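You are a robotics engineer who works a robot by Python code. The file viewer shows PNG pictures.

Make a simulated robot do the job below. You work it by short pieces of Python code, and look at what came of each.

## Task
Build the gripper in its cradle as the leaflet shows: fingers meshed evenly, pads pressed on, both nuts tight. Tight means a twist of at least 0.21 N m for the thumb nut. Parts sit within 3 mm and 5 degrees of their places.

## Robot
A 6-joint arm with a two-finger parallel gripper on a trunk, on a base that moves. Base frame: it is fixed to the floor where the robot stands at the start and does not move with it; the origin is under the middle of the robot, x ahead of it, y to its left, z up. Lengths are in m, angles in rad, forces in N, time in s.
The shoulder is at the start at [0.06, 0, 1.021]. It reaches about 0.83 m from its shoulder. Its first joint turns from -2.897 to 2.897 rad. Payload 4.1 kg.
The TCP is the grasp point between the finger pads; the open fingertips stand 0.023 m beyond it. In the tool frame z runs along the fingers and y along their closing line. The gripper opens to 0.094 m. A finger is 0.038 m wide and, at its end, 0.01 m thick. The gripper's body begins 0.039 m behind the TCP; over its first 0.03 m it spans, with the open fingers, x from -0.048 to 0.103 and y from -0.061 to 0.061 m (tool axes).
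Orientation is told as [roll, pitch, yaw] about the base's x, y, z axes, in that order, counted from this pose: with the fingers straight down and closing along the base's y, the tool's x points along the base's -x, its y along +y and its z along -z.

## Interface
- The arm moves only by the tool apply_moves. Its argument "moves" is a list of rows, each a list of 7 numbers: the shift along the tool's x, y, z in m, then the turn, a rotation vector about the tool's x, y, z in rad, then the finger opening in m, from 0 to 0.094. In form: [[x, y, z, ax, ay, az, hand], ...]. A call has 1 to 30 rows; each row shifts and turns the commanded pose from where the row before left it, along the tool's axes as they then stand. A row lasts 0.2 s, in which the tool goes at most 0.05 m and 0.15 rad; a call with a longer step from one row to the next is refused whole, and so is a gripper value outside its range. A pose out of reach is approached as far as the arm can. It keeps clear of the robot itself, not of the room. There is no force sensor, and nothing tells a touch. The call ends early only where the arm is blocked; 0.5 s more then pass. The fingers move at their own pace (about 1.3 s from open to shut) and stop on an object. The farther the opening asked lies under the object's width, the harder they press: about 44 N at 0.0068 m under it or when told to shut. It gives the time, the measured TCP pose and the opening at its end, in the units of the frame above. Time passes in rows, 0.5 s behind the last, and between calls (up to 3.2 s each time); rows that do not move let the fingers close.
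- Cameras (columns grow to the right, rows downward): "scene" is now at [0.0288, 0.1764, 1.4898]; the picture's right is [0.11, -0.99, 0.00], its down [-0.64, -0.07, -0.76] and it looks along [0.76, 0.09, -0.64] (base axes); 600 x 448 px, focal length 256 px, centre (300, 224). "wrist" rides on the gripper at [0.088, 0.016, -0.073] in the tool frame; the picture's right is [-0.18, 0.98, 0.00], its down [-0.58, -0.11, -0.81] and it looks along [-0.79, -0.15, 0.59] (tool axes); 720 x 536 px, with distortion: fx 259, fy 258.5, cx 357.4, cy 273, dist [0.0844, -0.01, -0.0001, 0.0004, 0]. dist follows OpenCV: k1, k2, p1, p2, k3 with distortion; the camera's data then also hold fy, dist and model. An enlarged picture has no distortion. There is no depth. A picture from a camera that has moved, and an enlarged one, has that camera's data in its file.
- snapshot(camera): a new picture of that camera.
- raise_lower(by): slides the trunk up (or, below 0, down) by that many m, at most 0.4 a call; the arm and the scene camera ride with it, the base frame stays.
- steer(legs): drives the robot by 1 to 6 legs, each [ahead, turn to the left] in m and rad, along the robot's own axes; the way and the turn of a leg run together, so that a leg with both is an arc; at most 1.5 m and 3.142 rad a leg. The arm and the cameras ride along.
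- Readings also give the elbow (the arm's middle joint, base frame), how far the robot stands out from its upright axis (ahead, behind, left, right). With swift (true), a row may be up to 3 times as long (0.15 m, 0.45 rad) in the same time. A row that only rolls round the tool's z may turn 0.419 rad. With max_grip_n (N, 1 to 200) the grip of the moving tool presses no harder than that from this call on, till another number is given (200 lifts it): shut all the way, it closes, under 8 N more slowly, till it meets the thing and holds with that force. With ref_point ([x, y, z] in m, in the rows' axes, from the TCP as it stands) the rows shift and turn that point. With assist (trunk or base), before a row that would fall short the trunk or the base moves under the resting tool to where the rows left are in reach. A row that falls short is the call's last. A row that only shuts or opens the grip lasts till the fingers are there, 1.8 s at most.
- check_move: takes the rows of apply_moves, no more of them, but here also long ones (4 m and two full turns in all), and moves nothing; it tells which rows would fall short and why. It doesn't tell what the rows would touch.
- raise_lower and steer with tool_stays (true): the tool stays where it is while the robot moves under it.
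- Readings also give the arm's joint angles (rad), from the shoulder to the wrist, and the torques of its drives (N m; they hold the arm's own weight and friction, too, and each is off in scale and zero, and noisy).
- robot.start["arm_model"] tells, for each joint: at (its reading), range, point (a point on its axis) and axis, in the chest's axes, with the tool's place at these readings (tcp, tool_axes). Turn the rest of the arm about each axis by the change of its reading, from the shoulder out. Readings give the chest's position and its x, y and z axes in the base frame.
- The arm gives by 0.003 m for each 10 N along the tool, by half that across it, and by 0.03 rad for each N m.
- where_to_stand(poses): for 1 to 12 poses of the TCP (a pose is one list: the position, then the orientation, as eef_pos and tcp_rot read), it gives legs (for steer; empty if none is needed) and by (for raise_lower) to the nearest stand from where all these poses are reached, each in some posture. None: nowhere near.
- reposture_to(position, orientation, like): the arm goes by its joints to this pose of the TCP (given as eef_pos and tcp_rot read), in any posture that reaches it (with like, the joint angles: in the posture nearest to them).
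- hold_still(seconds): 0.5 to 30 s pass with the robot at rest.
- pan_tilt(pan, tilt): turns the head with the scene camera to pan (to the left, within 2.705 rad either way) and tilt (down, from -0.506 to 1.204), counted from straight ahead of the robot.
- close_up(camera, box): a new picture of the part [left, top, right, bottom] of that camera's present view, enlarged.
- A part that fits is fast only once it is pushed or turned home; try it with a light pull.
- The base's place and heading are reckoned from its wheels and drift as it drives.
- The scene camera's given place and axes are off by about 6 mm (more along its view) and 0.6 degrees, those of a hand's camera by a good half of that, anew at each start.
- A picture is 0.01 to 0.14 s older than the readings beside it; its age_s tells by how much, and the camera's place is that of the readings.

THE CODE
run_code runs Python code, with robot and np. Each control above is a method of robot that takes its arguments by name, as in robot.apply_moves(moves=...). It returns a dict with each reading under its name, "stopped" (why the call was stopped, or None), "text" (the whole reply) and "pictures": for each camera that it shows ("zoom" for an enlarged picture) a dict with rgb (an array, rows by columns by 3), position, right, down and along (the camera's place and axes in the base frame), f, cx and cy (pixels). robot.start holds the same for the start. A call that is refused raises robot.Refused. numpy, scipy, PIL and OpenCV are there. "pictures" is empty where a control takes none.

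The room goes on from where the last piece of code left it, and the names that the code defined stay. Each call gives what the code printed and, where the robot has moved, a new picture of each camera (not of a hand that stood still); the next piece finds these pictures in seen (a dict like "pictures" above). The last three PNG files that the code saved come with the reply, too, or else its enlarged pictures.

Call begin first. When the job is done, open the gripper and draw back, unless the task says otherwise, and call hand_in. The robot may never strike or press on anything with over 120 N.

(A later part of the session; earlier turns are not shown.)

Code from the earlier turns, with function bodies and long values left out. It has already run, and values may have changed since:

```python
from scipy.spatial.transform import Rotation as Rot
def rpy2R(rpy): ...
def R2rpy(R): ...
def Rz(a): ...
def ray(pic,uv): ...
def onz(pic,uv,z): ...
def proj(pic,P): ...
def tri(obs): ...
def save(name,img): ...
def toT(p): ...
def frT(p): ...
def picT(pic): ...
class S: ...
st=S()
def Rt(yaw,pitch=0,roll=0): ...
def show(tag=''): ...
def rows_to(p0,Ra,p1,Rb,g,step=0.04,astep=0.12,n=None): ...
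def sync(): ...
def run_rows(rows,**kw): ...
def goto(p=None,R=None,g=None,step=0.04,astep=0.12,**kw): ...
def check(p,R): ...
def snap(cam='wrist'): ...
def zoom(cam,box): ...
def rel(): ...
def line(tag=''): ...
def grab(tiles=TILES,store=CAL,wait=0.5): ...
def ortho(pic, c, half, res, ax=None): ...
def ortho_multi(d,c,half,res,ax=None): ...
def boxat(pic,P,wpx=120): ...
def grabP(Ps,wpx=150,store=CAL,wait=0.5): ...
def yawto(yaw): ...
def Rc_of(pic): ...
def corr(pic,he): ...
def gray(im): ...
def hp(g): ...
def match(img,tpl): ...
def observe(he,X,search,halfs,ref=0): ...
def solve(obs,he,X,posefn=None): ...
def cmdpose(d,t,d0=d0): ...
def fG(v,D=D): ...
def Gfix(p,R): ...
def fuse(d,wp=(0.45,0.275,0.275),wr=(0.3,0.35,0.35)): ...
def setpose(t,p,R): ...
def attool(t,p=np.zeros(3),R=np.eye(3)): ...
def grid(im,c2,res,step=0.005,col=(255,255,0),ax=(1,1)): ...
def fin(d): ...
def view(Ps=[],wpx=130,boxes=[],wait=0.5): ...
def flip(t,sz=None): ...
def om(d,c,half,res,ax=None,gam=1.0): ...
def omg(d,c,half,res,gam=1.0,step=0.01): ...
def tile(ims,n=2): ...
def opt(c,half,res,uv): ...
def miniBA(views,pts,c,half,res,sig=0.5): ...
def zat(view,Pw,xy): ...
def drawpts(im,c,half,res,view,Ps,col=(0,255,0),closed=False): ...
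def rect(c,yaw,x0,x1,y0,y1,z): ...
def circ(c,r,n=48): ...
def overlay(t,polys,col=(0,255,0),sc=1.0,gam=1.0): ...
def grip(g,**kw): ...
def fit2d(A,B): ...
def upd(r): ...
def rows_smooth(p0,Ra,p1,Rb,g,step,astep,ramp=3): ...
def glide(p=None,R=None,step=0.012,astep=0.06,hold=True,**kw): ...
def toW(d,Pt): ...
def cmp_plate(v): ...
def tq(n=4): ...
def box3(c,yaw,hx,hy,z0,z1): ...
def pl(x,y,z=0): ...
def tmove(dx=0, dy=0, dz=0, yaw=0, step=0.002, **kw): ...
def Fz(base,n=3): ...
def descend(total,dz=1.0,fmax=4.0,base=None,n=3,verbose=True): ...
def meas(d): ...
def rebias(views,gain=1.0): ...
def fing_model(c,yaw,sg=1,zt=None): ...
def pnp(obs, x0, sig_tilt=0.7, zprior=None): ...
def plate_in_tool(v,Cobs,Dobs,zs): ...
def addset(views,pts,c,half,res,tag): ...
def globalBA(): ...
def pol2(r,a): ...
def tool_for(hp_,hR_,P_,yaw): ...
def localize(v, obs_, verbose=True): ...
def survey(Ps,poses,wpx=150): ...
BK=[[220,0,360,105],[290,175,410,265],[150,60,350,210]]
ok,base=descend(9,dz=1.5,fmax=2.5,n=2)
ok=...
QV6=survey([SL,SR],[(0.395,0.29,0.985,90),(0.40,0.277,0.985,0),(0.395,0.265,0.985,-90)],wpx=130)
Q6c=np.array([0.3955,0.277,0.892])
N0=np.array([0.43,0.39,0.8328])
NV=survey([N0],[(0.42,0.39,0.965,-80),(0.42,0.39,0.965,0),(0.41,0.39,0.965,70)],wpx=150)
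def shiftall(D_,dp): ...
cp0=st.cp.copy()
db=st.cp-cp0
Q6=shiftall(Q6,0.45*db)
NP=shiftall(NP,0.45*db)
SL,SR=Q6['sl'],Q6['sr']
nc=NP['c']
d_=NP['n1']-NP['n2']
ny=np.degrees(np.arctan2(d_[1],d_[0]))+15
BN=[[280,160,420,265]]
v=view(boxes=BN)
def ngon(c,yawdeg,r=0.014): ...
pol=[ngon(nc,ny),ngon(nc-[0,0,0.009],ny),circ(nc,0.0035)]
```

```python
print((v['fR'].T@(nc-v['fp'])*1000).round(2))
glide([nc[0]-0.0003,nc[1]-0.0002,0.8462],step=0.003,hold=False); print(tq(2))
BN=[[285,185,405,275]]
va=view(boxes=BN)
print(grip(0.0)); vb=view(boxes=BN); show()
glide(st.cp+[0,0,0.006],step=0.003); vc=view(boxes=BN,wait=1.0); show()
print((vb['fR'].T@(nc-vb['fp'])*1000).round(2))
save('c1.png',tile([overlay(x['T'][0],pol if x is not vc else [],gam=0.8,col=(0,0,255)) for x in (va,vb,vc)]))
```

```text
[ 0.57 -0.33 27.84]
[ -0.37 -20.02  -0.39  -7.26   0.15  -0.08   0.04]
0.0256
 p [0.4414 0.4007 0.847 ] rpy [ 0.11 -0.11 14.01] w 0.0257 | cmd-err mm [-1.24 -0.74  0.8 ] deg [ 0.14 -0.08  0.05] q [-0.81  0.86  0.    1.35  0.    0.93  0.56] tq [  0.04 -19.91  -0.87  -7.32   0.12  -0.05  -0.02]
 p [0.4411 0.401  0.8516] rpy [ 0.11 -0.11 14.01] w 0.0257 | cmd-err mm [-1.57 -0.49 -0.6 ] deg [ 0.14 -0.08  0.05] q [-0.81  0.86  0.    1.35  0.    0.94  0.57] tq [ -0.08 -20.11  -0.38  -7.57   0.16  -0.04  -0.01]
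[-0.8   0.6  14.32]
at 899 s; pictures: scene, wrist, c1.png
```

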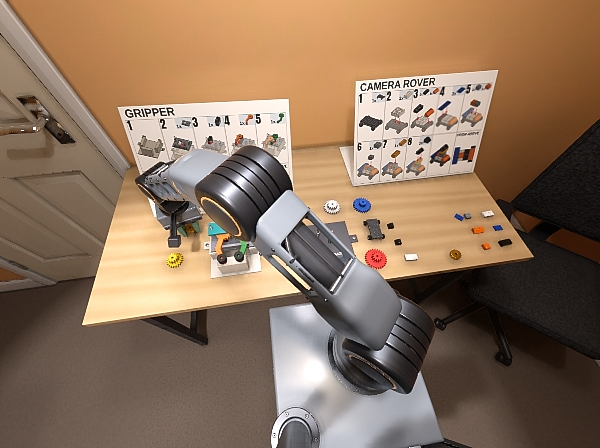

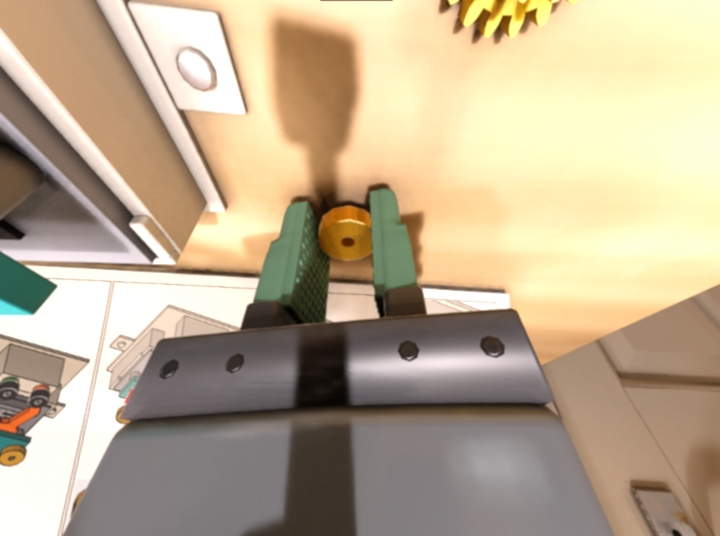

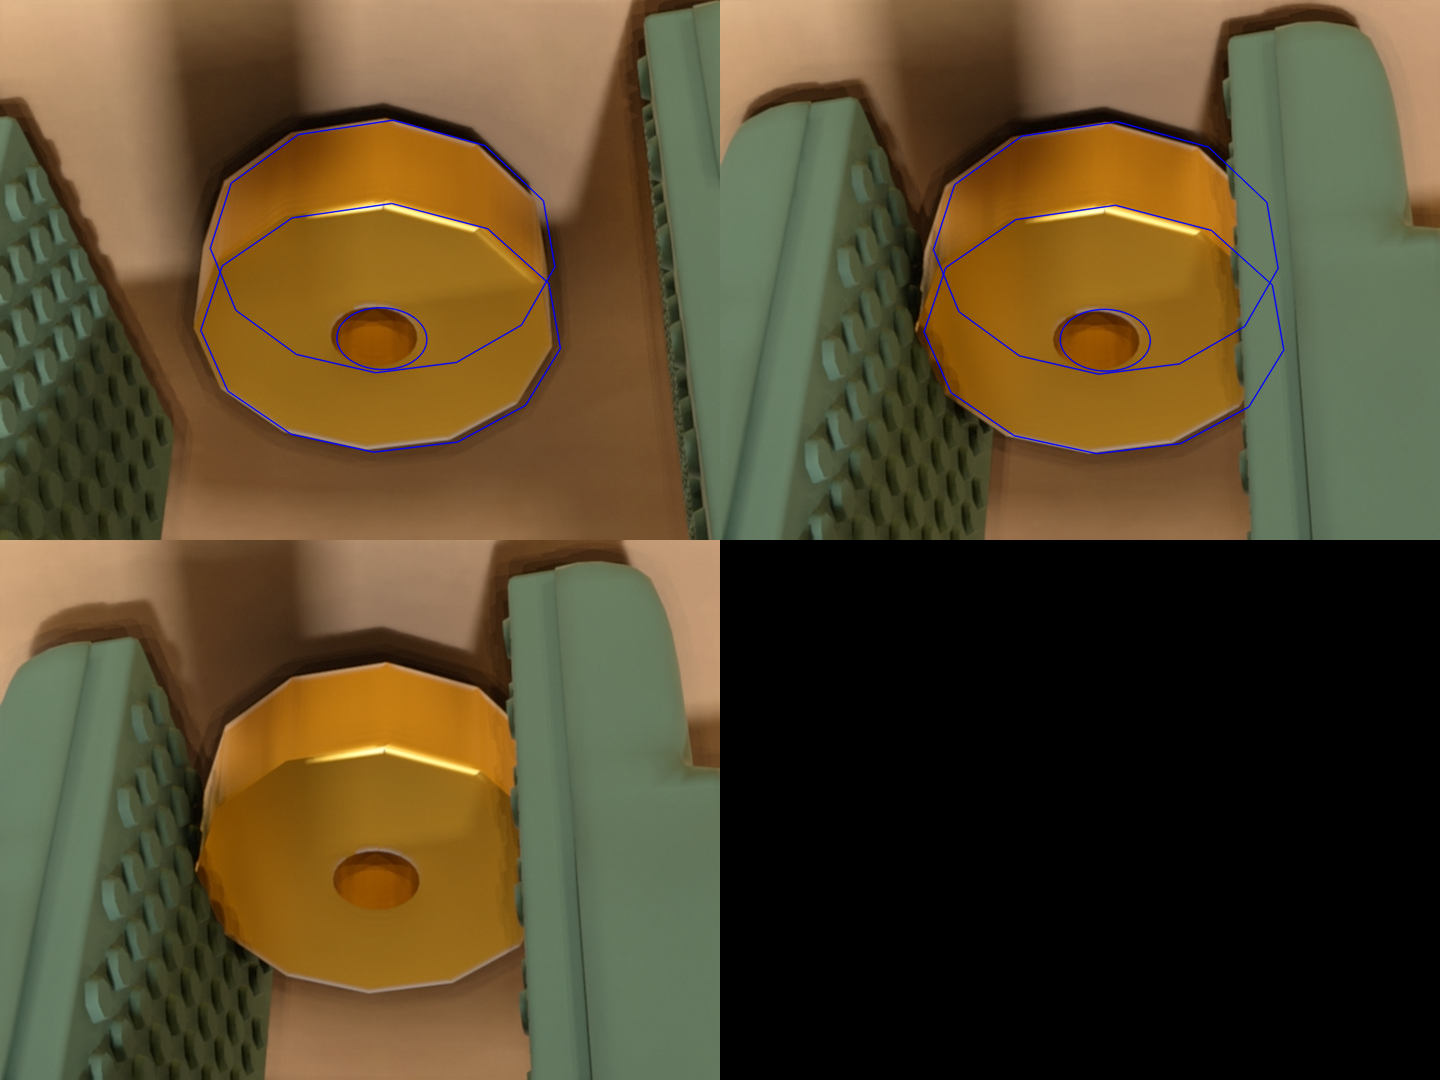

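```python
ztop=vb['fp'][2]-nc[2]
nhp=onz(attool(vc['tiles'][0]),(376,339),ztop); print(nhp*1000)
nb=nhp+[0,0,0.0123]
glide([st.cp[0],st.cp[1],0.90],step=0.007); glide([0.42,0.37,0.965],step=0.008)
glide([SL[0],SL[1],0.965],Rt(100),step=0.008,astep=0.1)
tgt=SL+[0,0,0.014]-Rt(200)@nb
glide([tgt[0],tgt[1],0.965],Rt(200),astep=0.1); glide(tgt,step=0.005); st.yaw=200
BN=[[285,150,405,240],[285,185,405,275]]
v=view([SR],boxes=BN); show()
pol=[circ(SL,0.002),circ(SR,0.002),circ(SL-[0,0,0.015],0.0037)]
save('c1.png',tile([overlay(t,pol,gam=0.8,col=(255,0,255)) for t in v['T']]))
```

```text
[-0.4471 -0.0598 14.3223]
 p [0.3953 0.3238 0.9486] rpy [  -0.11   -0.17 -159.77] w 0.0257 | cmd-err mm [ 0.3  -0.42  0.59] deg [0.05 0.2  0.23] q [-0.77  0.44  0.    1.73  0.    0.97 -2.73] tq [ -0.15 -15.75  -0.52  -7.91   0.14  -0.07  -0.03]
at 915 s; pictures: scene, wrist, c1.png
```

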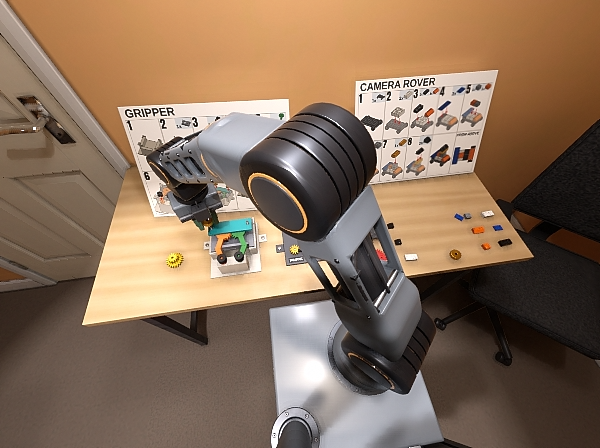

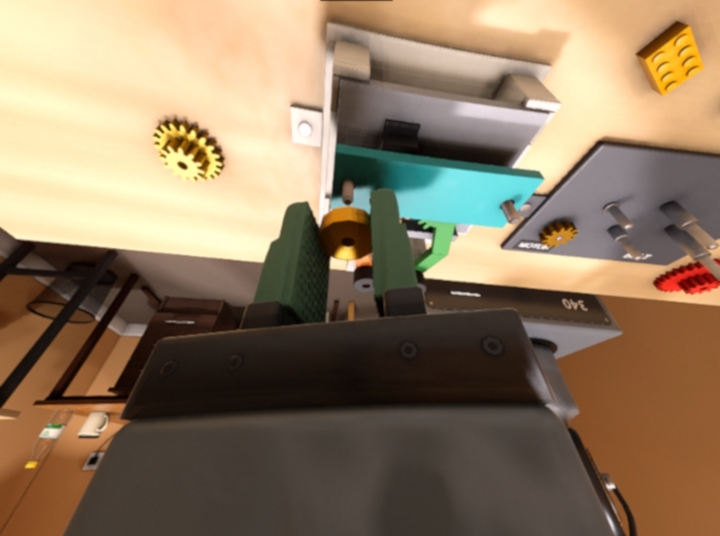

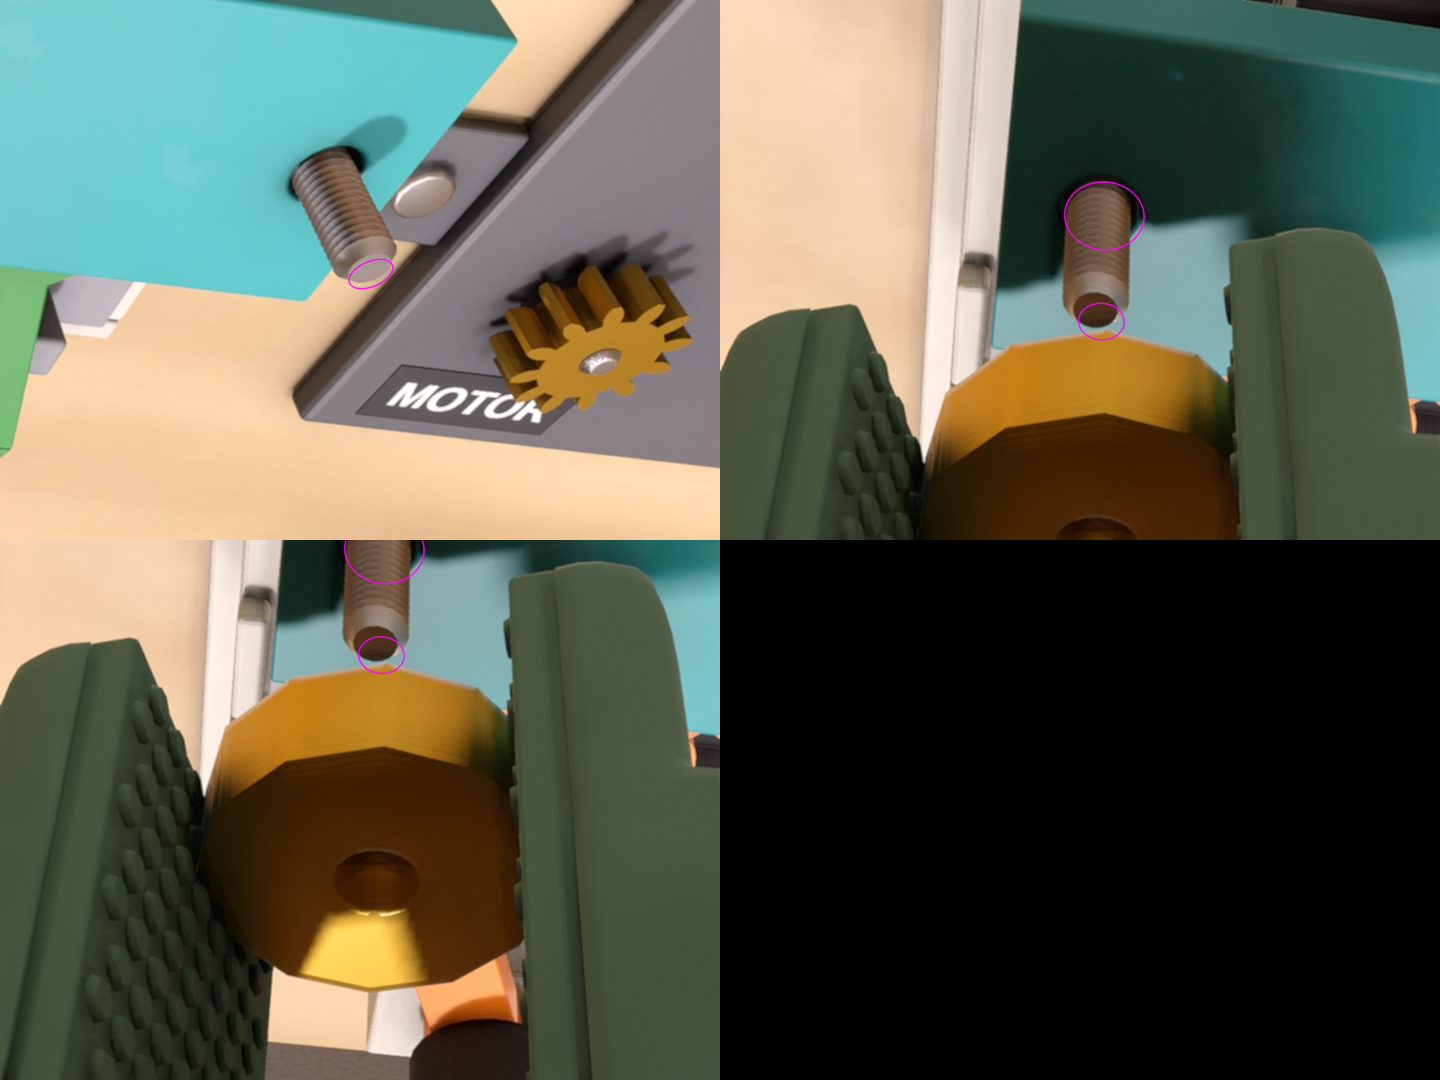

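```python
import inspect
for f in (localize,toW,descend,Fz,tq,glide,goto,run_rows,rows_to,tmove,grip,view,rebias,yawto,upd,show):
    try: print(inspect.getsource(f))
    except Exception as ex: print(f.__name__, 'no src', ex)
e=localize(v,[(1,(375,309),SL),(0,(371,270),SR)])
print(e)
print(nb, toW(e,nb), SL-toW(e,nb)[0])
show()
```

```text
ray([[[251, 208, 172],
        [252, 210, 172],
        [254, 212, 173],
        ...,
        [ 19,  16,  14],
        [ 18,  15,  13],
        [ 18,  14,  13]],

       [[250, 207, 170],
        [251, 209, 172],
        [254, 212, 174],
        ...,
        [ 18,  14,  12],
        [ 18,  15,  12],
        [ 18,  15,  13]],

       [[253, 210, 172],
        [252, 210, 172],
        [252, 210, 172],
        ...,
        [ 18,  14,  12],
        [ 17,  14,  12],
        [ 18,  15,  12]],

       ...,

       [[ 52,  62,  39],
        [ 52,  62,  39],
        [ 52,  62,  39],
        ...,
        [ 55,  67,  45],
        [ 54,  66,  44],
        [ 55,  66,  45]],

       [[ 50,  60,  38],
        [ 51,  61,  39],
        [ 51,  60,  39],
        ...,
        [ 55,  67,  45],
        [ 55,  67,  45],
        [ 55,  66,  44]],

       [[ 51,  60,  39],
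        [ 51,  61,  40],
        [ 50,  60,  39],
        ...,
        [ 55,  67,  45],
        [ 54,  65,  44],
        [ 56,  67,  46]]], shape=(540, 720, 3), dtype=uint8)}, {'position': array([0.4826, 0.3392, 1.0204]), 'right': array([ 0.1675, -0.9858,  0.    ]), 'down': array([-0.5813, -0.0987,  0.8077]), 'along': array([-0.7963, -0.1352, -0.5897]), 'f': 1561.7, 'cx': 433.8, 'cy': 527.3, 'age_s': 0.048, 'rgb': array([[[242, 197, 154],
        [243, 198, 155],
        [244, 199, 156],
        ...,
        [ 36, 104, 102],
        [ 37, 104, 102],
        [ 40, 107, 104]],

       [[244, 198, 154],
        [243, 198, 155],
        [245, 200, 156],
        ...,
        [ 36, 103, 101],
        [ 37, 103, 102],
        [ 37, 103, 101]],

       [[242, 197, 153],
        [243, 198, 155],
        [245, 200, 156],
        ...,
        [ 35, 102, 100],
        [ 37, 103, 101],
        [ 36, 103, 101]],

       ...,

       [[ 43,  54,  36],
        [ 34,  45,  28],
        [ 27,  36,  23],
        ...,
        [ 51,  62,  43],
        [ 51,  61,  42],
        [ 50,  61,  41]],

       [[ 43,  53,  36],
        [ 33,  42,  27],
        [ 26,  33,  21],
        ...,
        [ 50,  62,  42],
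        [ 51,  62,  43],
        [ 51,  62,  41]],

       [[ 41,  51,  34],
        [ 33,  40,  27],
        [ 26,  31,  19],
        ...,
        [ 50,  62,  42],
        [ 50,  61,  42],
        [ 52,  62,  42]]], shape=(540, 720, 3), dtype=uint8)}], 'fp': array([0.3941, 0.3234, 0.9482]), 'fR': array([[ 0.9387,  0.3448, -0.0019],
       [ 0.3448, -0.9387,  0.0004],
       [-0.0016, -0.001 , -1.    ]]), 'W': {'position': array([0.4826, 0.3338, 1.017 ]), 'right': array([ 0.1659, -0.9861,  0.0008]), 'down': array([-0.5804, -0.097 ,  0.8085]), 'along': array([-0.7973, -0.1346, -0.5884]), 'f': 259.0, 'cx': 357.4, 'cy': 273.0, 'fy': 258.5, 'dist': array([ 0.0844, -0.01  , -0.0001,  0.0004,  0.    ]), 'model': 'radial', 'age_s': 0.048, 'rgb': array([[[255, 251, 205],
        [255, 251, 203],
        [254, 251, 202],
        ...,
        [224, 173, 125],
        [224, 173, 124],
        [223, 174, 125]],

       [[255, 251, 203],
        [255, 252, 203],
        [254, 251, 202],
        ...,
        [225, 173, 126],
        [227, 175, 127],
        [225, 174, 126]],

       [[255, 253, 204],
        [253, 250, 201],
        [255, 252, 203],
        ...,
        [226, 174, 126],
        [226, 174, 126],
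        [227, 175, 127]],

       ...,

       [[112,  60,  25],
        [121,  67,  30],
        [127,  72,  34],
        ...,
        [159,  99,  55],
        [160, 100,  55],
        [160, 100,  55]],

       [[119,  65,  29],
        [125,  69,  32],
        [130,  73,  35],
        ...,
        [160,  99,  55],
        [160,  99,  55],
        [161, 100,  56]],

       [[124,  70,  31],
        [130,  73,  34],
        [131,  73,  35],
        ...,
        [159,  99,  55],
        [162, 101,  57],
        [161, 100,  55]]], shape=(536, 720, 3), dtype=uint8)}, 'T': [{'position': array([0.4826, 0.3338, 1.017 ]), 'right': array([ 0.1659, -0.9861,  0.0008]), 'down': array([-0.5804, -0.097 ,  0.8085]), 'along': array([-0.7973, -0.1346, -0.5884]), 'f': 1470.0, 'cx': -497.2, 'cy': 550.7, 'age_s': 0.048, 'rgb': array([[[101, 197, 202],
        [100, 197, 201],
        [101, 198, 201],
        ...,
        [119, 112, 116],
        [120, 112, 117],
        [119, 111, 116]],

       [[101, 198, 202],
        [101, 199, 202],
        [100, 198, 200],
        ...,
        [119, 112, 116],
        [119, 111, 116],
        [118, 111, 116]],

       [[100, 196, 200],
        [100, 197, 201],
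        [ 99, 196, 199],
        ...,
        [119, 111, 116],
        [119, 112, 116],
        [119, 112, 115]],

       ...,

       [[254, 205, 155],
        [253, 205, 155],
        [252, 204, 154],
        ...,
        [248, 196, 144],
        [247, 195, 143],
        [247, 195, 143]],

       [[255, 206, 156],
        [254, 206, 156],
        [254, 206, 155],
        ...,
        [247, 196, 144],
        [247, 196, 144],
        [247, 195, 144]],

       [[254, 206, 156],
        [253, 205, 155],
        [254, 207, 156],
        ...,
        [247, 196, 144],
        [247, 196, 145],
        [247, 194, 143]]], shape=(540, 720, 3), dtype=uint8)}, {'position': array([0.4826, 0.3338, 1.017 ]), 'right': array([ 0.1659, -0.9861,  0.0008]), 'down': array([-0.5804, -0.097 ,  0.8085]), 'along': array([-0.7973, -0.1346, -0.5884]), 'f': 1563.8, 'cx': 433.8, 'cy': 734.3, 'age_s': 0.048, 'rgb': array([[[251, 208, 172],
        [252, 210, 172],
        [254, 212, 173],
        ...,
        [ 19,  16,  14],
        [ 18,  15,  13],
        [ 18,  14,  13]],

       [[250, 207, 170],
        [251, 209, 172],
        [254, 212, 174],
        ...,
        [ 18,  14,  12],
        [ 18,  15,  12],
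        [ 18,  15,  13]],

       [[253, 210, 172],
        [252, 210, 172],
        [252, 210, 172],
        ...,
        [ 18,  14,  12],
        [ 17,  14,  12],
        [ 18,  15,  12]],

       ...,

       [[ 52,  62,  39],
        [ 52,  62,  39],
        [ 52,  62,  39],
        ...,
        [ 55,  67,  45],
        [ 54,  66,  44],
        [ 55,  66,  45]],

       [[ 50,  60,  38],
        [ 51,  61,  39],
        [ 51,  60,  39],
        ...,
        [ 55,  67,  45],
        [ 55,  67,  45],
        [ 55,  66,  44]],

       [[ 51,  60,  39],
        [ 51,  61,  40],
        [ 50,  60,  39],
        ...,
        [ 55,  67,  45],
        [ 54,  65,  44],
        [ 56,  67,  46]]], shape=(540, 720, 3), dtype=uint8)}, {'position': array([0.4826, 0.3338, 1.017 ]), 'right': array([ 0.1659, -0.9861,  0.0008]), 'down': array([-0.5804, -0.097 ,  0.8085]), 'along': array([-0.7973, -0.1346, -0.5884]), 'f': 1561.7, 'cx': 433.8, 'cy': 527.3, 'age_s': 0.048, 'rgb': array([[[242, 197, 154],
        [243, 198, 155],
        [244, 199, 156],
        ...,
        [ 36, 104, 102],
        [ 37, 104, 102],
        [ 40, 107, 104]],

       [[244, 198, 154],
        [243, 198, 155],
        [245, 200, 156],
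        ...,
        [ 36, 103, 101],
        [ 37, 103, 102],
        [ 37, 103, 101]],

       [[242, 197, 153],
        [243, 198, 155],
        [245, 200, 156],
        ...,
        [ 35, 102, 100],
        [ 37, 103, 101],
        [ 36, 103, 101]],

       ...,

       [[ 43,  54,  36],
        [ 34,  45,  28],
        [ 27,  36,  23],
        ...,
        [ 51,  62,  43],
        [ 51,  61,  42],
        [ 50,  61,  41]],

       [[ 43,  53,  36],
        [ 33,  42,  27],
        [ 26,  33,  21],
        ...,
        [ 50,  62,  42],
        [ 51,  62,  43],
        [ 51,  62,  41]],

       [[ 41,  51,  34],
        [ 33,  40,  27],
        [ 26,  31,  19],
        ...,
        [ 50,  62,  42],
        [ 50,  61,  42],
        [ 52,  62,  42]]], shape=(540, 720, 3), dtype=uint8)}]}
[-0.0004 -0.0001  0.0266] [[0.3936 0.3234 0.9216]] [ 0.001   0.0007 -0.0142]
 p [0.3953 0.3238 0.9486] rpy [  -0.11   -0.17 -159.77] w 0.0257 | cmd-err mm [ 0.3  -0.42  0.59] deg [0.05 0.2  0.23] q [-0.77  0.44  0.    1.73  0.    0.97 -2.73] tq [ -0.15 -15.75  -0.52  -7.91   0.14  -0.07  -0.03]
at 915 s; pictures: none, as the robot has not moved
```

```python
glide(st.cp+[0.001,0.0007,-0.009],step=0.003)
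v=view([SR],wpx=120,boxes=[[285,150,405,240],[285,185,405,275]])
def proj1(t,P):
    d=np.array(P)-t['position']; z=d@t['along']; return np.array([t['cx']+t['f']*(d@t['right'])/z,t['cy']+t['f']*(d@t['down'])/z])
for k,t in enumerate(v['T']): print(k,proj1(t,SL).round(0),proj1(t,SR).round(0), proj1(t,toW(v,nb)[0]).round(0))
print(toW(v,nb))
save('a.png',tile([t['rgb'] for t in v['T']],2))
show()
```

```text
0 [-648.  156.] [368. 273.] [-648.  190.]
1 [380. 402.] [1384.  518.] [379. 436.]
2 [380. 196.] [1383.  311.] [379. 229.]
[[0.3958 0.3242 0.9128]]
 p [0.3964 0.3235 0.9398] rpy [  -0.11   -0.17 -159.77] w 0.0257 | cmd-err mm [ 0.39 -1.36  0.79] deg [0.05 0.2  0.23] q [-0.77  0.46  0.    1.73  0.    0.95 -2.73] tq [ -0.12 -16.18  -0.44  -7.48   0.12  -0.06   0.02]
at 917 s; pictures: scene, wrist, a.png
```

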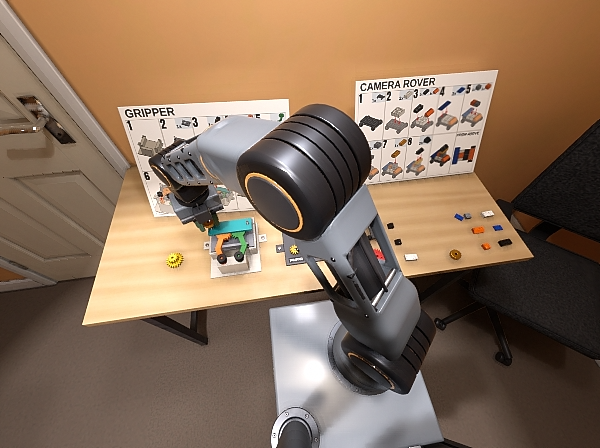

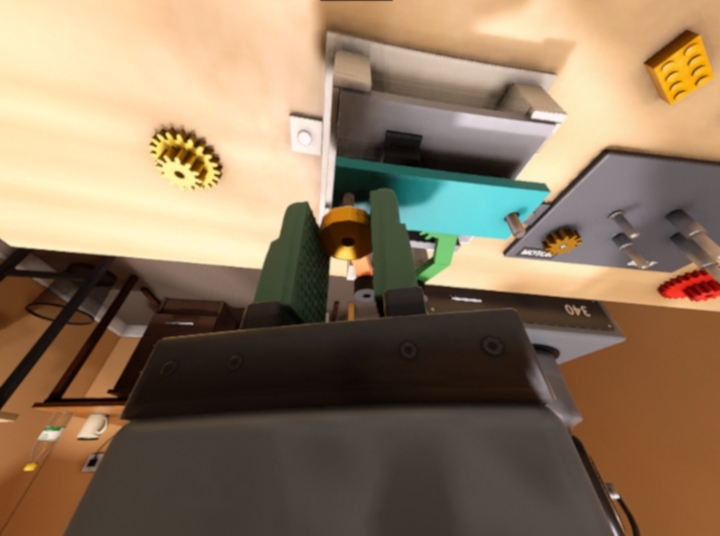

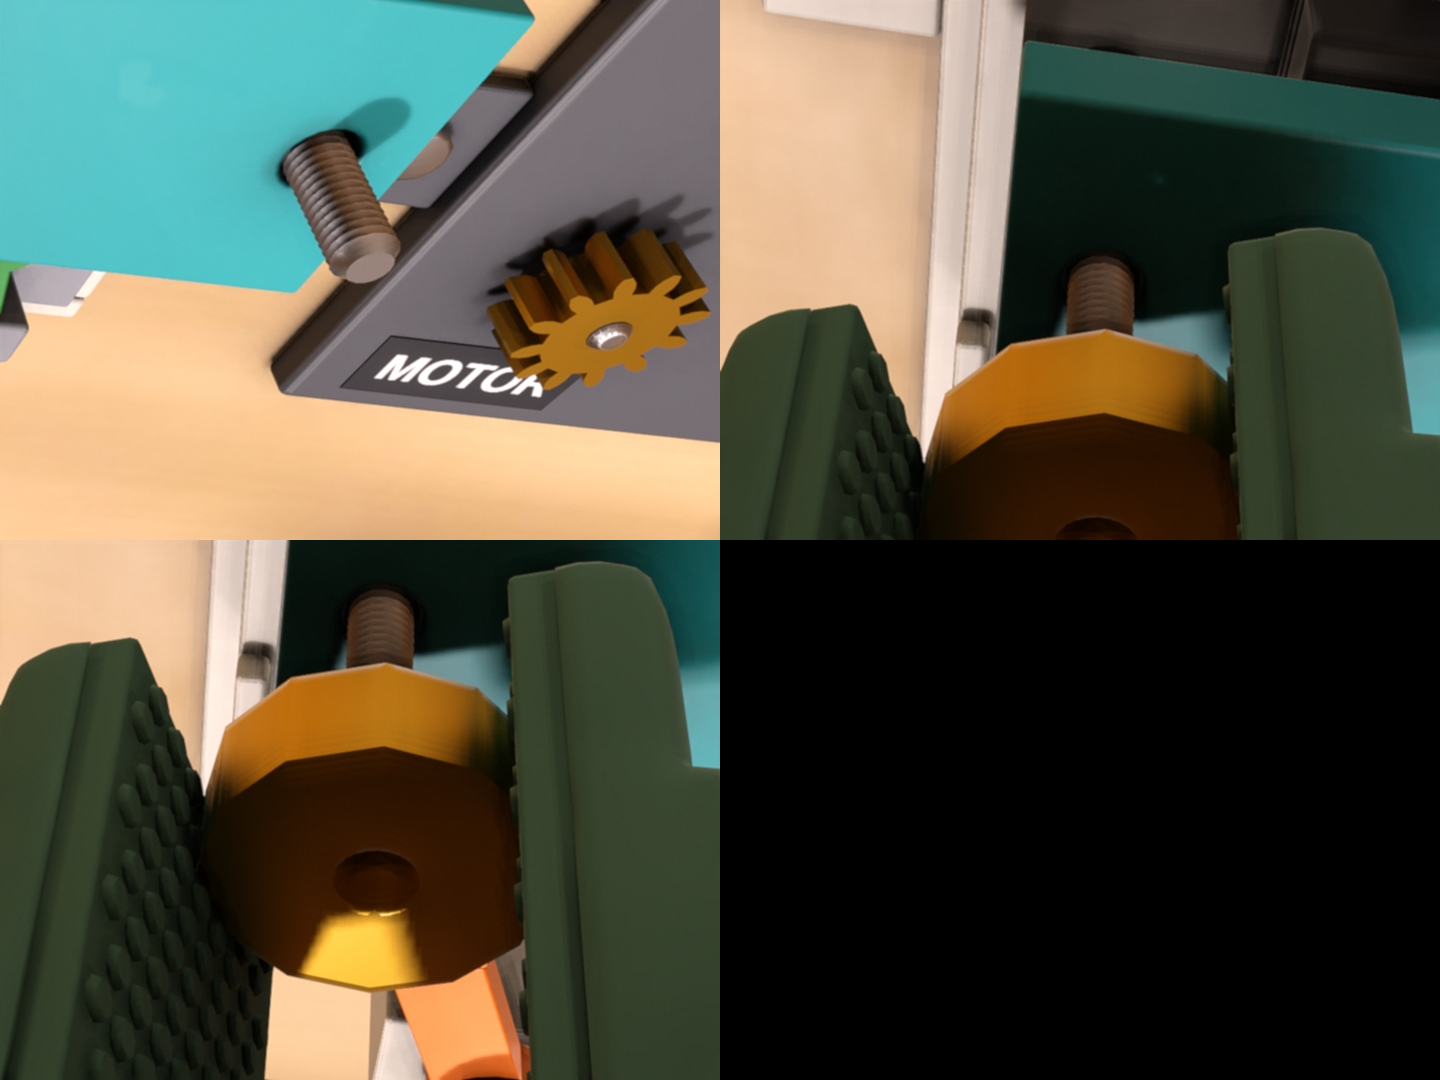

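```python
SLb=np.array([SL[0],SL[1],0.892])
print(proj1(v['T'][1],SLb))
e=localize(v,[(0,(371,267),SR),(1,(381,283),SLb)])
d=SL-toW(e,nb)[0]; print(d*1000)
```

```text
[383.1997 286.0456]
loc [-0.51 -0.21 -0.03] res [0.17 0.16]
[-0.7258  0.0739 -5.3681]
at 917 s; pictures: none, as the robot has not moved
```

```python
glide(st.cp+[-0.0005,0,-0.002],step=0.002)
ok,base=descend(12,1.0,fmax=3.5)
print(ok,base)
v=view([SR],wpx=120,boxes=[[285,150,405,240],[285,185,405,275]])
for k,t in enumerate(v['T']): print(k,proj1(t,SL).round(0),proj1(t,SR).round(0), proj1(t,toW(v,nb)[0]).round(0))
print(toW(v,nb))
save('a.png',tile([t['rgb'] for t in v['T']],2))
show()
```

```text
z 0.9360 F 0.1 [-1.4 -0.5 -0. ] [0.05 0.2  0.23] [ -0.19 -15.75  -0.47  -7.47   0.13  -0.09   0.01]
z 0.9350 F -0.5 [-1.5  0.3  0.1] [0.05 0.2  0.23] [ -0.22 -16.03  -0.26  -7.55   0.12  -0.1    0.  ]
z 0.9340 F 0.1 [-1.5 -0.3  0.1] [0.05 0.2  0.23] [ -0.15 -15.75  -0.35  -7.6    0.16  -0.1   -0.03]
z 0.9330 F 0.9 [-1.9 -1.8  0.9] [0.05 0.2  0.23] [ -0.27 -15.4   -0.46  -7.36   0.15  -0.08   0.01]
z 0.9320 F -0.3 [-0.5 -0.6  0.4] [0.05 0.2  0.23] [ -0.19 -15.93  -0.33  -7.37   0.15   0.02   0.01]
z 0.9310 F 0.1 [-1.3  0.6  0.5] [0.05 0.2  0.23] [ -0.13 -15.73  -0.49  -7.56   0.15  -0.07  -0.  ]
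z 0.9300 F -0.1 [-0.1  0.2 -0.5] [0.05 0.2  0.23] [ -0.31 -15.85  -0.41  -7.2    0.14  -0.08  -0.  ]
z 0.9290 F -0.8 [-1.  -0.1 -1.1] [0.05 0.2  0.23] [ -0.14 -16.19  -0.59  -7.53   0.12  -0.05  -0.02]
z 0.9280 F -0.5 [-1.  -0.1 -0.1] [0.05 0.2  0.23] [ -0.03 -16.03  -0.26  -7.37   0.14  -0.07  -0.01]
z 0.9270 F -0.3 [-1.2 -0.6  1. ] [0.05 0.2  0.23] [ -0.07 -15.94  -0.39  -7.41   0.11  -0.07  -0.  ]
z 0.9260 F -0.3 [-1.4 -0.4 -0.4] [0.05 0.2  0.23] [ -0.15 -15.92  -0.4   -7.33   0.13  -0.06   0.  ]
z 0.9250 F 0.4 [-1.2 -0.8  0.4] [0.05 0.2  0.23] [  0.09 -15.59  -0.66  -6.7    0.07   0.33   0.  ]
True [ -0.19 -15.8   -0.36  -7.54   0.14  -0.08  -0.03]
0 [-725.  154.] [371. 270.] [-727.   70.]
1 [381. 517.] [1453.  631.] [379. 436.]
2 [381. 311.] [1452.  424.] [379. 229.]
[[0.3949 0.3245 0.8985]]
 p [0.3943 0.3241 0.9254] rpy [  -0.11   -0.17 -159.77] w 0.0257 | cmd-err mm [-1.25 -0.78  0.39] deg [0.05 0.2  0.23] q [-0.77  0.48  0.    1.75  0.    0.91 -2.73] tq [  0.09 -15.45  -0.34  -6.52   0.04   0.37  -0.01]
at 944 s; pictures: scene, wrist, a.png
```

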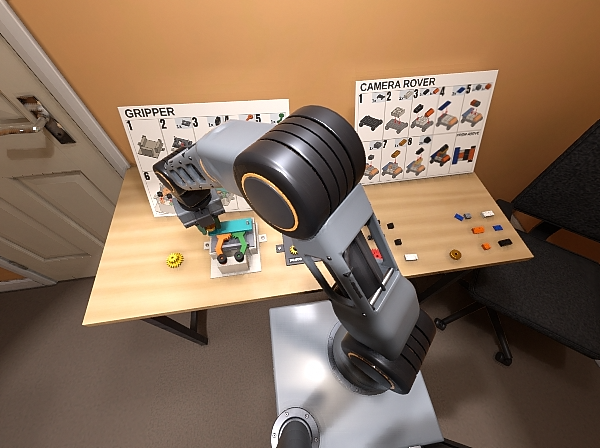

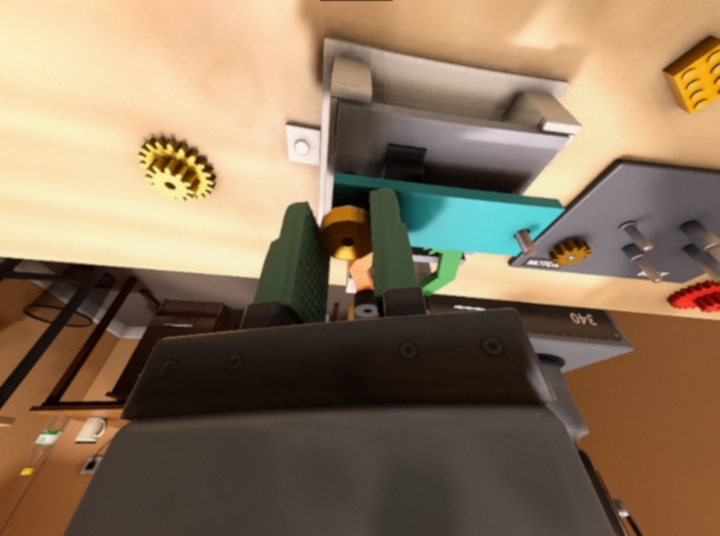

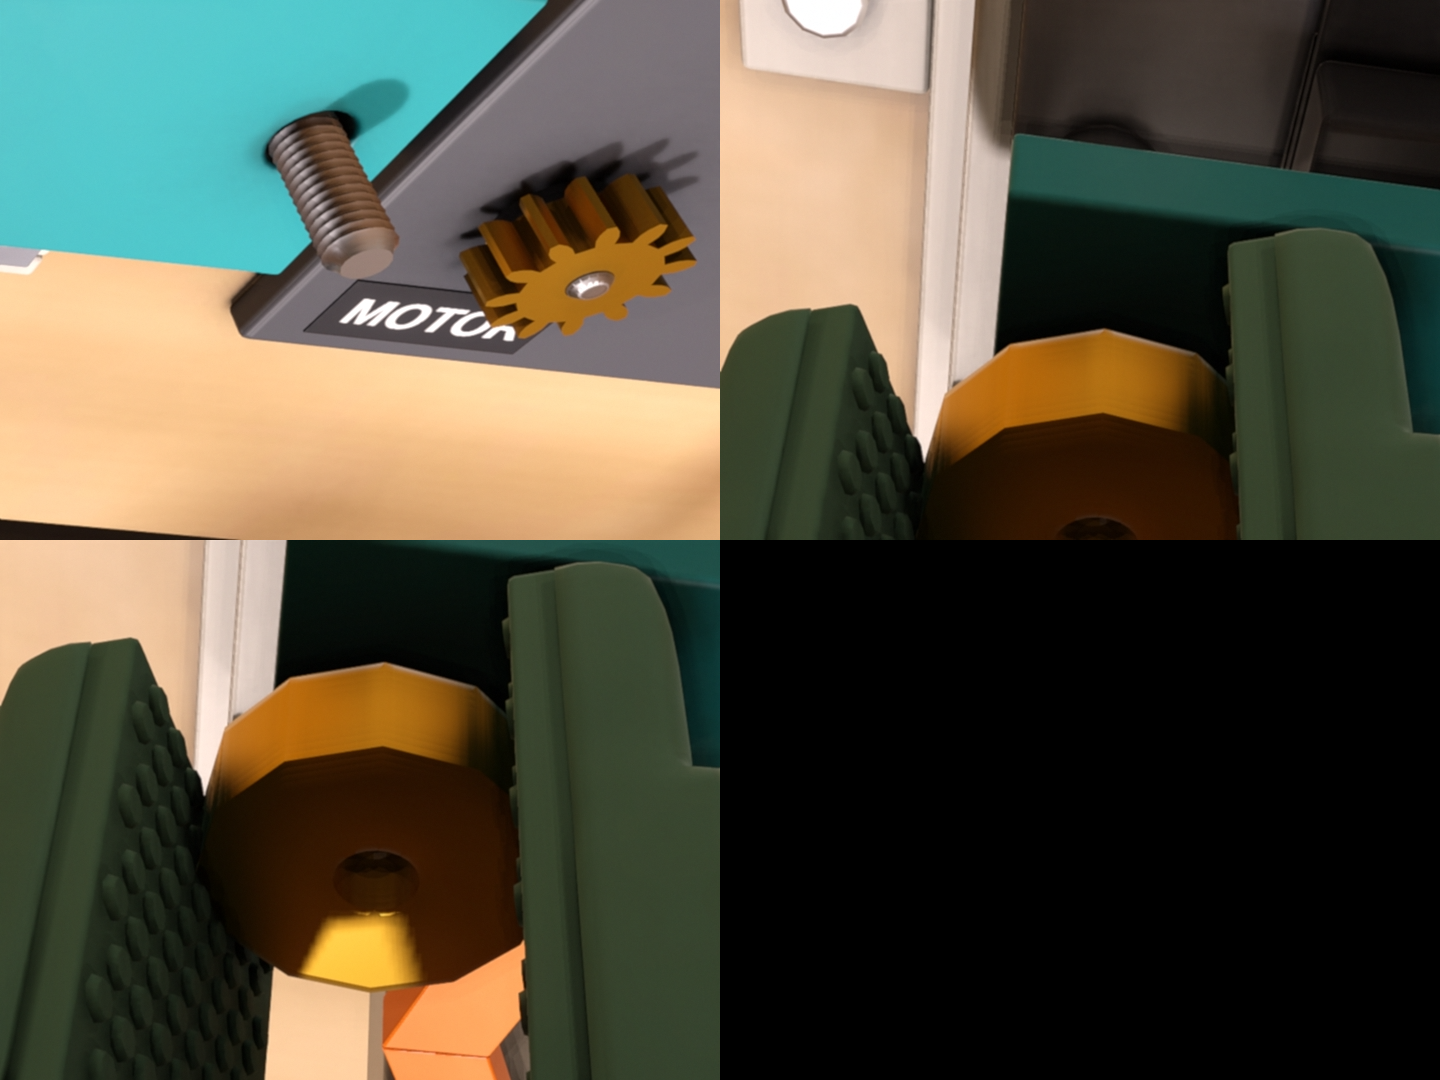

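```python
ok,_=descend(3,0.5,fmax=3.0,base=base)
print(ok)
show()
```

```text
z 0.9245 F -0.7 [-0.6 -1.3  1.3] [0.05 0.2  0.23] [ -0.08 -16.14  -0.27  -7.33   0.16  -0.06   0.01]
z 0.9240 F -0.4 [-0.6 -1.3  1.7] [0.05 0.2  0.23] [ -0.3  -15.97  -0.37  -7.44   0.14  -0.06  -0.03]
z 0.9235 F 0.3 [-0.1 -0.4  0.6] [0.09 0.09 0.17] [  0.61 -15.65  -0.53  -6.27  -0.02   0.28  -0.05]
z 0.9230 F 0.8 [-0.  -0.4  1.1] [-0.06  0.16  0.17] [ -0.25 -15.43  -0.38  -7.27   0.1   -0.01  -0.03]
z 0.9225 F 2.4 [-0.3 -0.2  1.5] [-0.02  0.05  0.23] [ -1.03 -14.68  -0.52  -6.13   0.34   0.06   0.  ]
z 0.9220 F 2.6 [-0.2 -0.4  2. ] [0.09 0.09 0.23] [  0.58 -14.57  -0.44  -5.79   0.03   0.22  -0.07]
True
 p [0.3953 0.3245 0.924 ] rpy [  -0.11   -0.06 -159.77] w 0.0256 | cmd-err mm [-0.2  -0.36  1.99] deg [0.09 0.09 0.23] q [-0.77  0.48  0.    1.75  0.    0.91 -2.72] tq [  0.46 -14.58  -0.44  -6.07   0.01   0.25  -0.08]
at 953 s; pictures: scene, wrist
```

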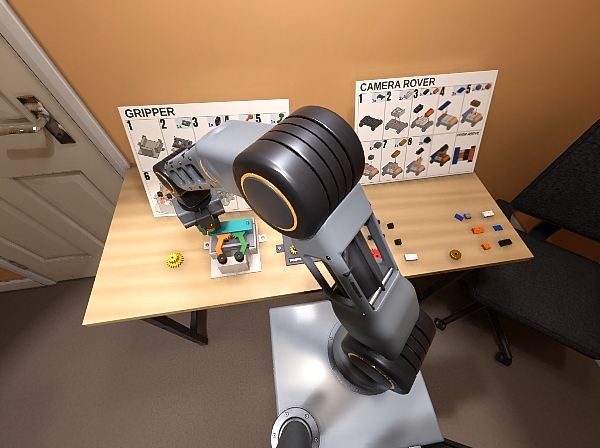

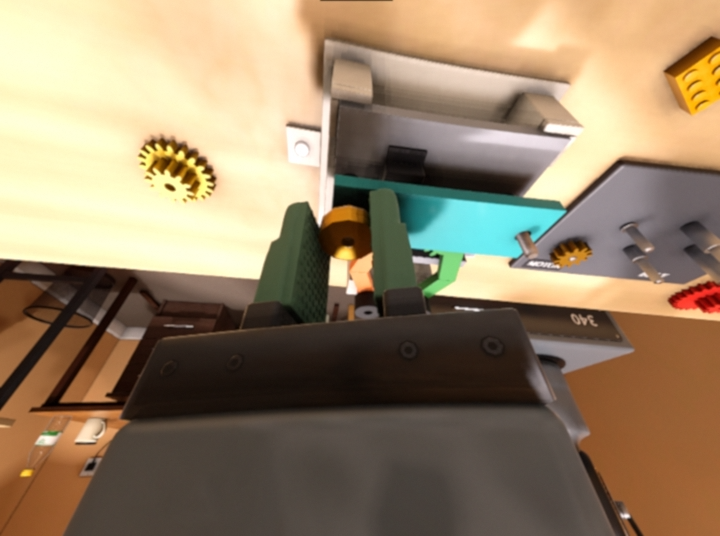

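```python
AX=st.cp[:2]+(st.cR@nb)[:2]
print('axis cmd',AX)
def turn(dyaw,dz=0.0,astep=0.10,off=None,hold=True):
    # rotate the tool by dyaw (deg, world) about the nut axis, dz mm up
    off=nb if off is None else off
    n=max(1,int(np.ceil(abs(np.radians(dyaw))/astep)))
    rows=[];p=st.cp.copy();R=st.cR.copy();w0=st.w
    ax=p+R@np.array([off[0],off[1],0])
    for i in range(n):
        R2=Rz(np.radians(dyaw)/n)@R
        ax=ax+[0,0,dz/1000/n]
        p2=ax-R2@np.array([off[0],off[1],0])
        rows+=rows_to(p,R,p2,R2,st.g,n=1)
        p,R=p2,R2
    if not run_rows(rows): raise RuntimeError('stopped')
    st.cp,st.cR=p,R; st.yaw+=dyaw
    if hold and abs(st.w-w0)>0.002: raise RuntimeError('grip width changed %s -> %s'%(w0,st.w))
def rep(n=3):
    ps=[st.p.copy()];ts=[st.tq.copy()]
    for i in range(n-1):
        upd(robot.hold_still(seconds=0.5)); ps.append(st.p.copy()); ts.append(st.tq.copy())
    t_=np.mean(ts,0); p=np.mean(ps,0)
    r_=np.hypot(st.cp[0]-0.06,st.cp[1])
    print('yaw %.1f zc %.4f z %.4f F %.1f'%(st.yaw,st.cp[2],p[2],(t_[1]-base[1])/r_),((p-st.cp)*1000).round(1),np.degrees(Rot.from_matrix(st.R@st.cR.T).as_rotvec()).round(2),'w %.4f'%st.w,t_.round(2),'q7 %.2f'%st.q[6])
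    return t_
for i in range(4):
    turn(-30); t_=rep()
    if abs(t_[6])>0.2: break
```

```text
axis cmd [0.3951 0.3248]
yaw 170.0 zc 0.9220 z 0.9239 F 3.1 [-0.3 -0.5  1.9] [-0.01 -0.06  0.21] w 0.0250 [ -1.29 -14.33  -0.31  -6.09   0.46   0.18   0.03] q7 -2.20
yaw 140.0 zc 0.9220 z 0.9238 F 2.7 [-0.3 -0.1  1.8] [-0.11 -0.13  0.29] w 0.0250 [ -0.46 -14.53  -0.35  -6.41   0.22  -0.13   0.05] q7 -1.68
yaw 110.0 zc 0.9220 z 0.9237 F 2.9 [-0.4 -0.1  1.7] [-0.13  0.01  0.09] w 0.0250 [ -1.04 -14.45  -0.42  -7.2    0.36  -0.38   0.03] q7 -1.15
yaw 80.0 zc 0.9220 z 0.9230 F 2.0 [-0.5 -0.5  1. ] [-0.25 -0.07  0.41] w 0.0250 [ -0.86 -14.87  -0.53  -7.1    0.36  -0.42   0.03] q7 -0.63
at 964 s; pictures: scene, wrist
```

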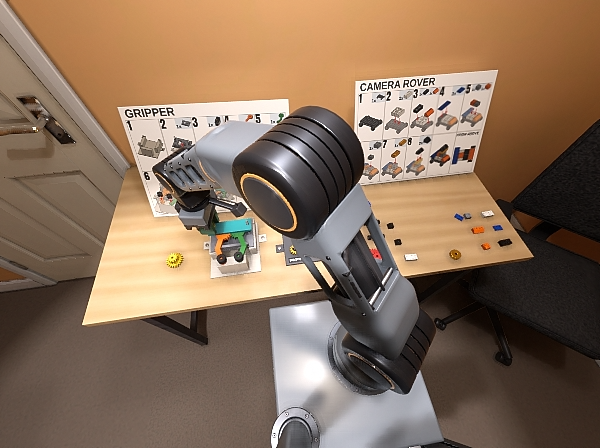

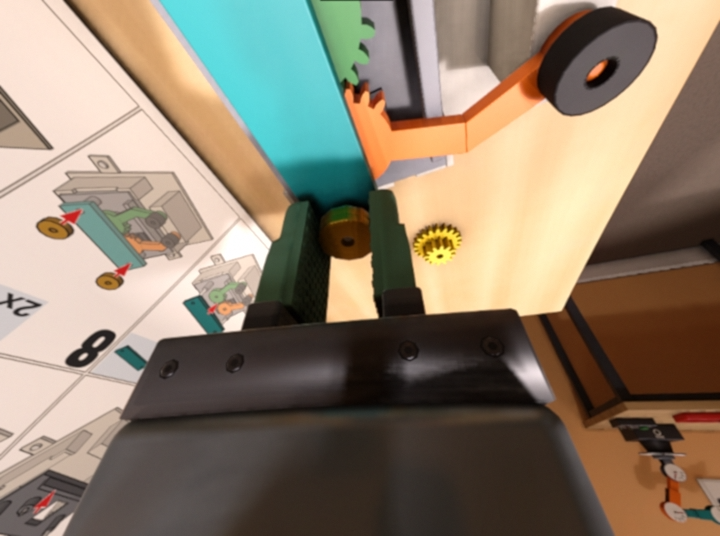

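```python
for i in range(6):
    turn(-30,dz=-0.1); t_=rep()
    if abs(t_[6])>0.2: break
```

```text
yaw 50.0 zc 0.9219 z 0.9229 F 2.8 [-0.3 -0.5  1. ] [-0.15 -0.09 -0.01] w 0.0250 [ -0.14 -14.51  -0.47  -6.43   0.16  -0.09   0.03] q7 -0.10
yaw 20.0 zc 0.9218 z 0.9228 F 2.9 [ 0.1 -0.3  1. ] [-0.17  0.12  0.31] w 0.0250 [ -0.89 -14.45  -0.48  -6.87   0.36  -0.33   0.04] q7 0.42
yaw -10.0 zc 0.9217 z 0.9244 F 2.7 [-0.7  1.4  2.7] [-0.07 -0.05  0.17] w 0.0250 [ -0.16 -14.52  -0.37  -6.35   0.18  -0.04   0.04] q7 0.95
yaw -40.0 zc 0.9216 z 0.9243 F 3.2 [-0.7  0.7  2.7] [0.   0.   0.03] w 0.0250 [ -0.36 -14.33  -0.45  -6.58   0.16  -0.08   0.02] q7 1.47
yaw -70.0 zc 0.9215 z 0.9242 F 0.7 [-0.5  0.9  2.7] [-0.11 -0.04  0.01] w 0.0250 [ -0.45 -15.46  -0.55  -7.17   0.2   -0.05  -0.01] q7 2.00
yaw -100.0 zc 0.9214 z 0.9239 F 0.2 [-0.8 -1.6  2.5] [ 0.06 -0.01 -0.18] w 0.0250 [  0.62 -15.73  -0.48  -6.43   0.01   0.28   0.02] q7 2.52
at 979 s; pictures: scene, wrist
```

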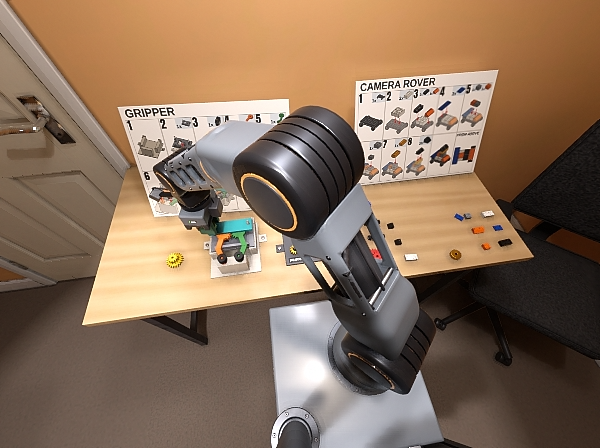

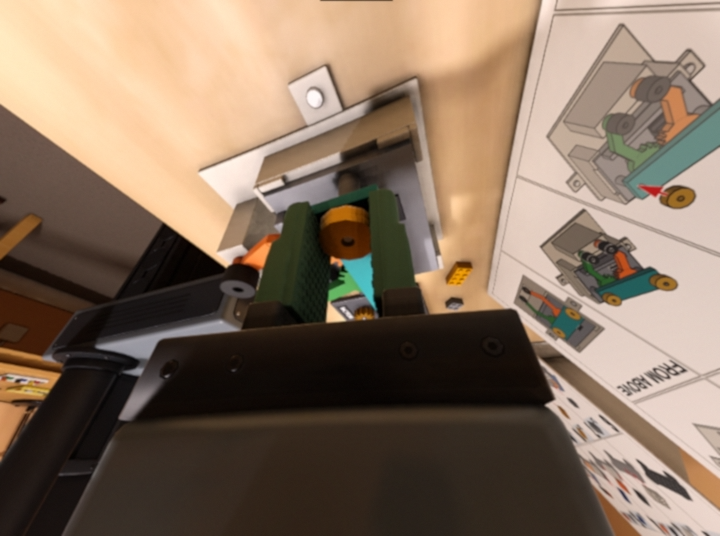

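```python
turn(-15,dz=-0.05); rep()
print(grip(0.042))
rep()
def rollto(yaw,astep=0.35):
    d=yaw-st.yaw
    n=max(1,int(np.ceil(abs(np.radians(d))/astep)))
    rows=[[0,0,0,0,0,0,st.g]]*0
    R=st.cR.copy()
    # pure roll about the tool's z (tool z points down)
    a=-np.radians(d)/n
    rows=[[0,0,0,0,0,float(a),float(st.g)] for i in range(n)]
    if not run_rows(rows): raise RuntimeError('stopped')
    st.cR=R@Rot.from_rotvec([0,0,a*n]).as_matrix(); st.yaw=yaw
print(st.cR.round(4))
rollto(185,astep=0.25)
show()
v=view([SR],wpx=120,boxes=[[285,150,405,240],[285,185,405,275]])
for k,t in enumerate(v['T']): print(k,proj1(t,SL).round(0),proj1(t,SR).round(0), proj1(t,toW(v,nhp)[0]).round(0))
print(toW(v,nb))
save('a.png',tile([t['rgb'] for t in v['T']],2))
```

```text
yaw -115.0 zc 0.9214 z 0.9238 F 2.2 [-1.1 -1.6  2.4] [-0.1  -0.08 -0.08] w 0.0250 [ -0.   -14.79  -0.28  -5.68   0.08   0.24   0.03] q7 2.78
0.0421
yaw -115.0 zc 0.9214 z 0.9223 F 0.2 [-1.7 -0.4  1. ] [-0.1  -0.08 -0.08] w 0.0421 [ -0.18 -15.71  -0.56  -7.16   0.16  -0.09  -0.01] q7 2.78
[[ 0.4226  0.9063  0.    ]
 [ 0.9063 -0.4226  0.    ]
 [ 0.      0.     -1.    ]]
 p [0.3937 0.3251 0.9223] rpy [  -0.11   -0.23 -174.5 ] w 0.0421 | cmd-err mm [-1.61 -0.07  0.94] deg [0.09 0.24 0.5 ] q [-0.77  0.49  0.    1.75  0.    0.9  -2.47] tq [  0.13 -16.5   -0.35  -7.36   0.2   -0.17   0.  ]
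0 [-946.  375.] [368. 275.] [-959.  381.]
1 [389. 540.] [1669.  442.] [376. 546.]
2 [389. 333.] [1667.  236.] [376. 339.]
[[0.3944 0.3252 0.8954]]
at 988 s; pictures: scene, wrist, a.png
```

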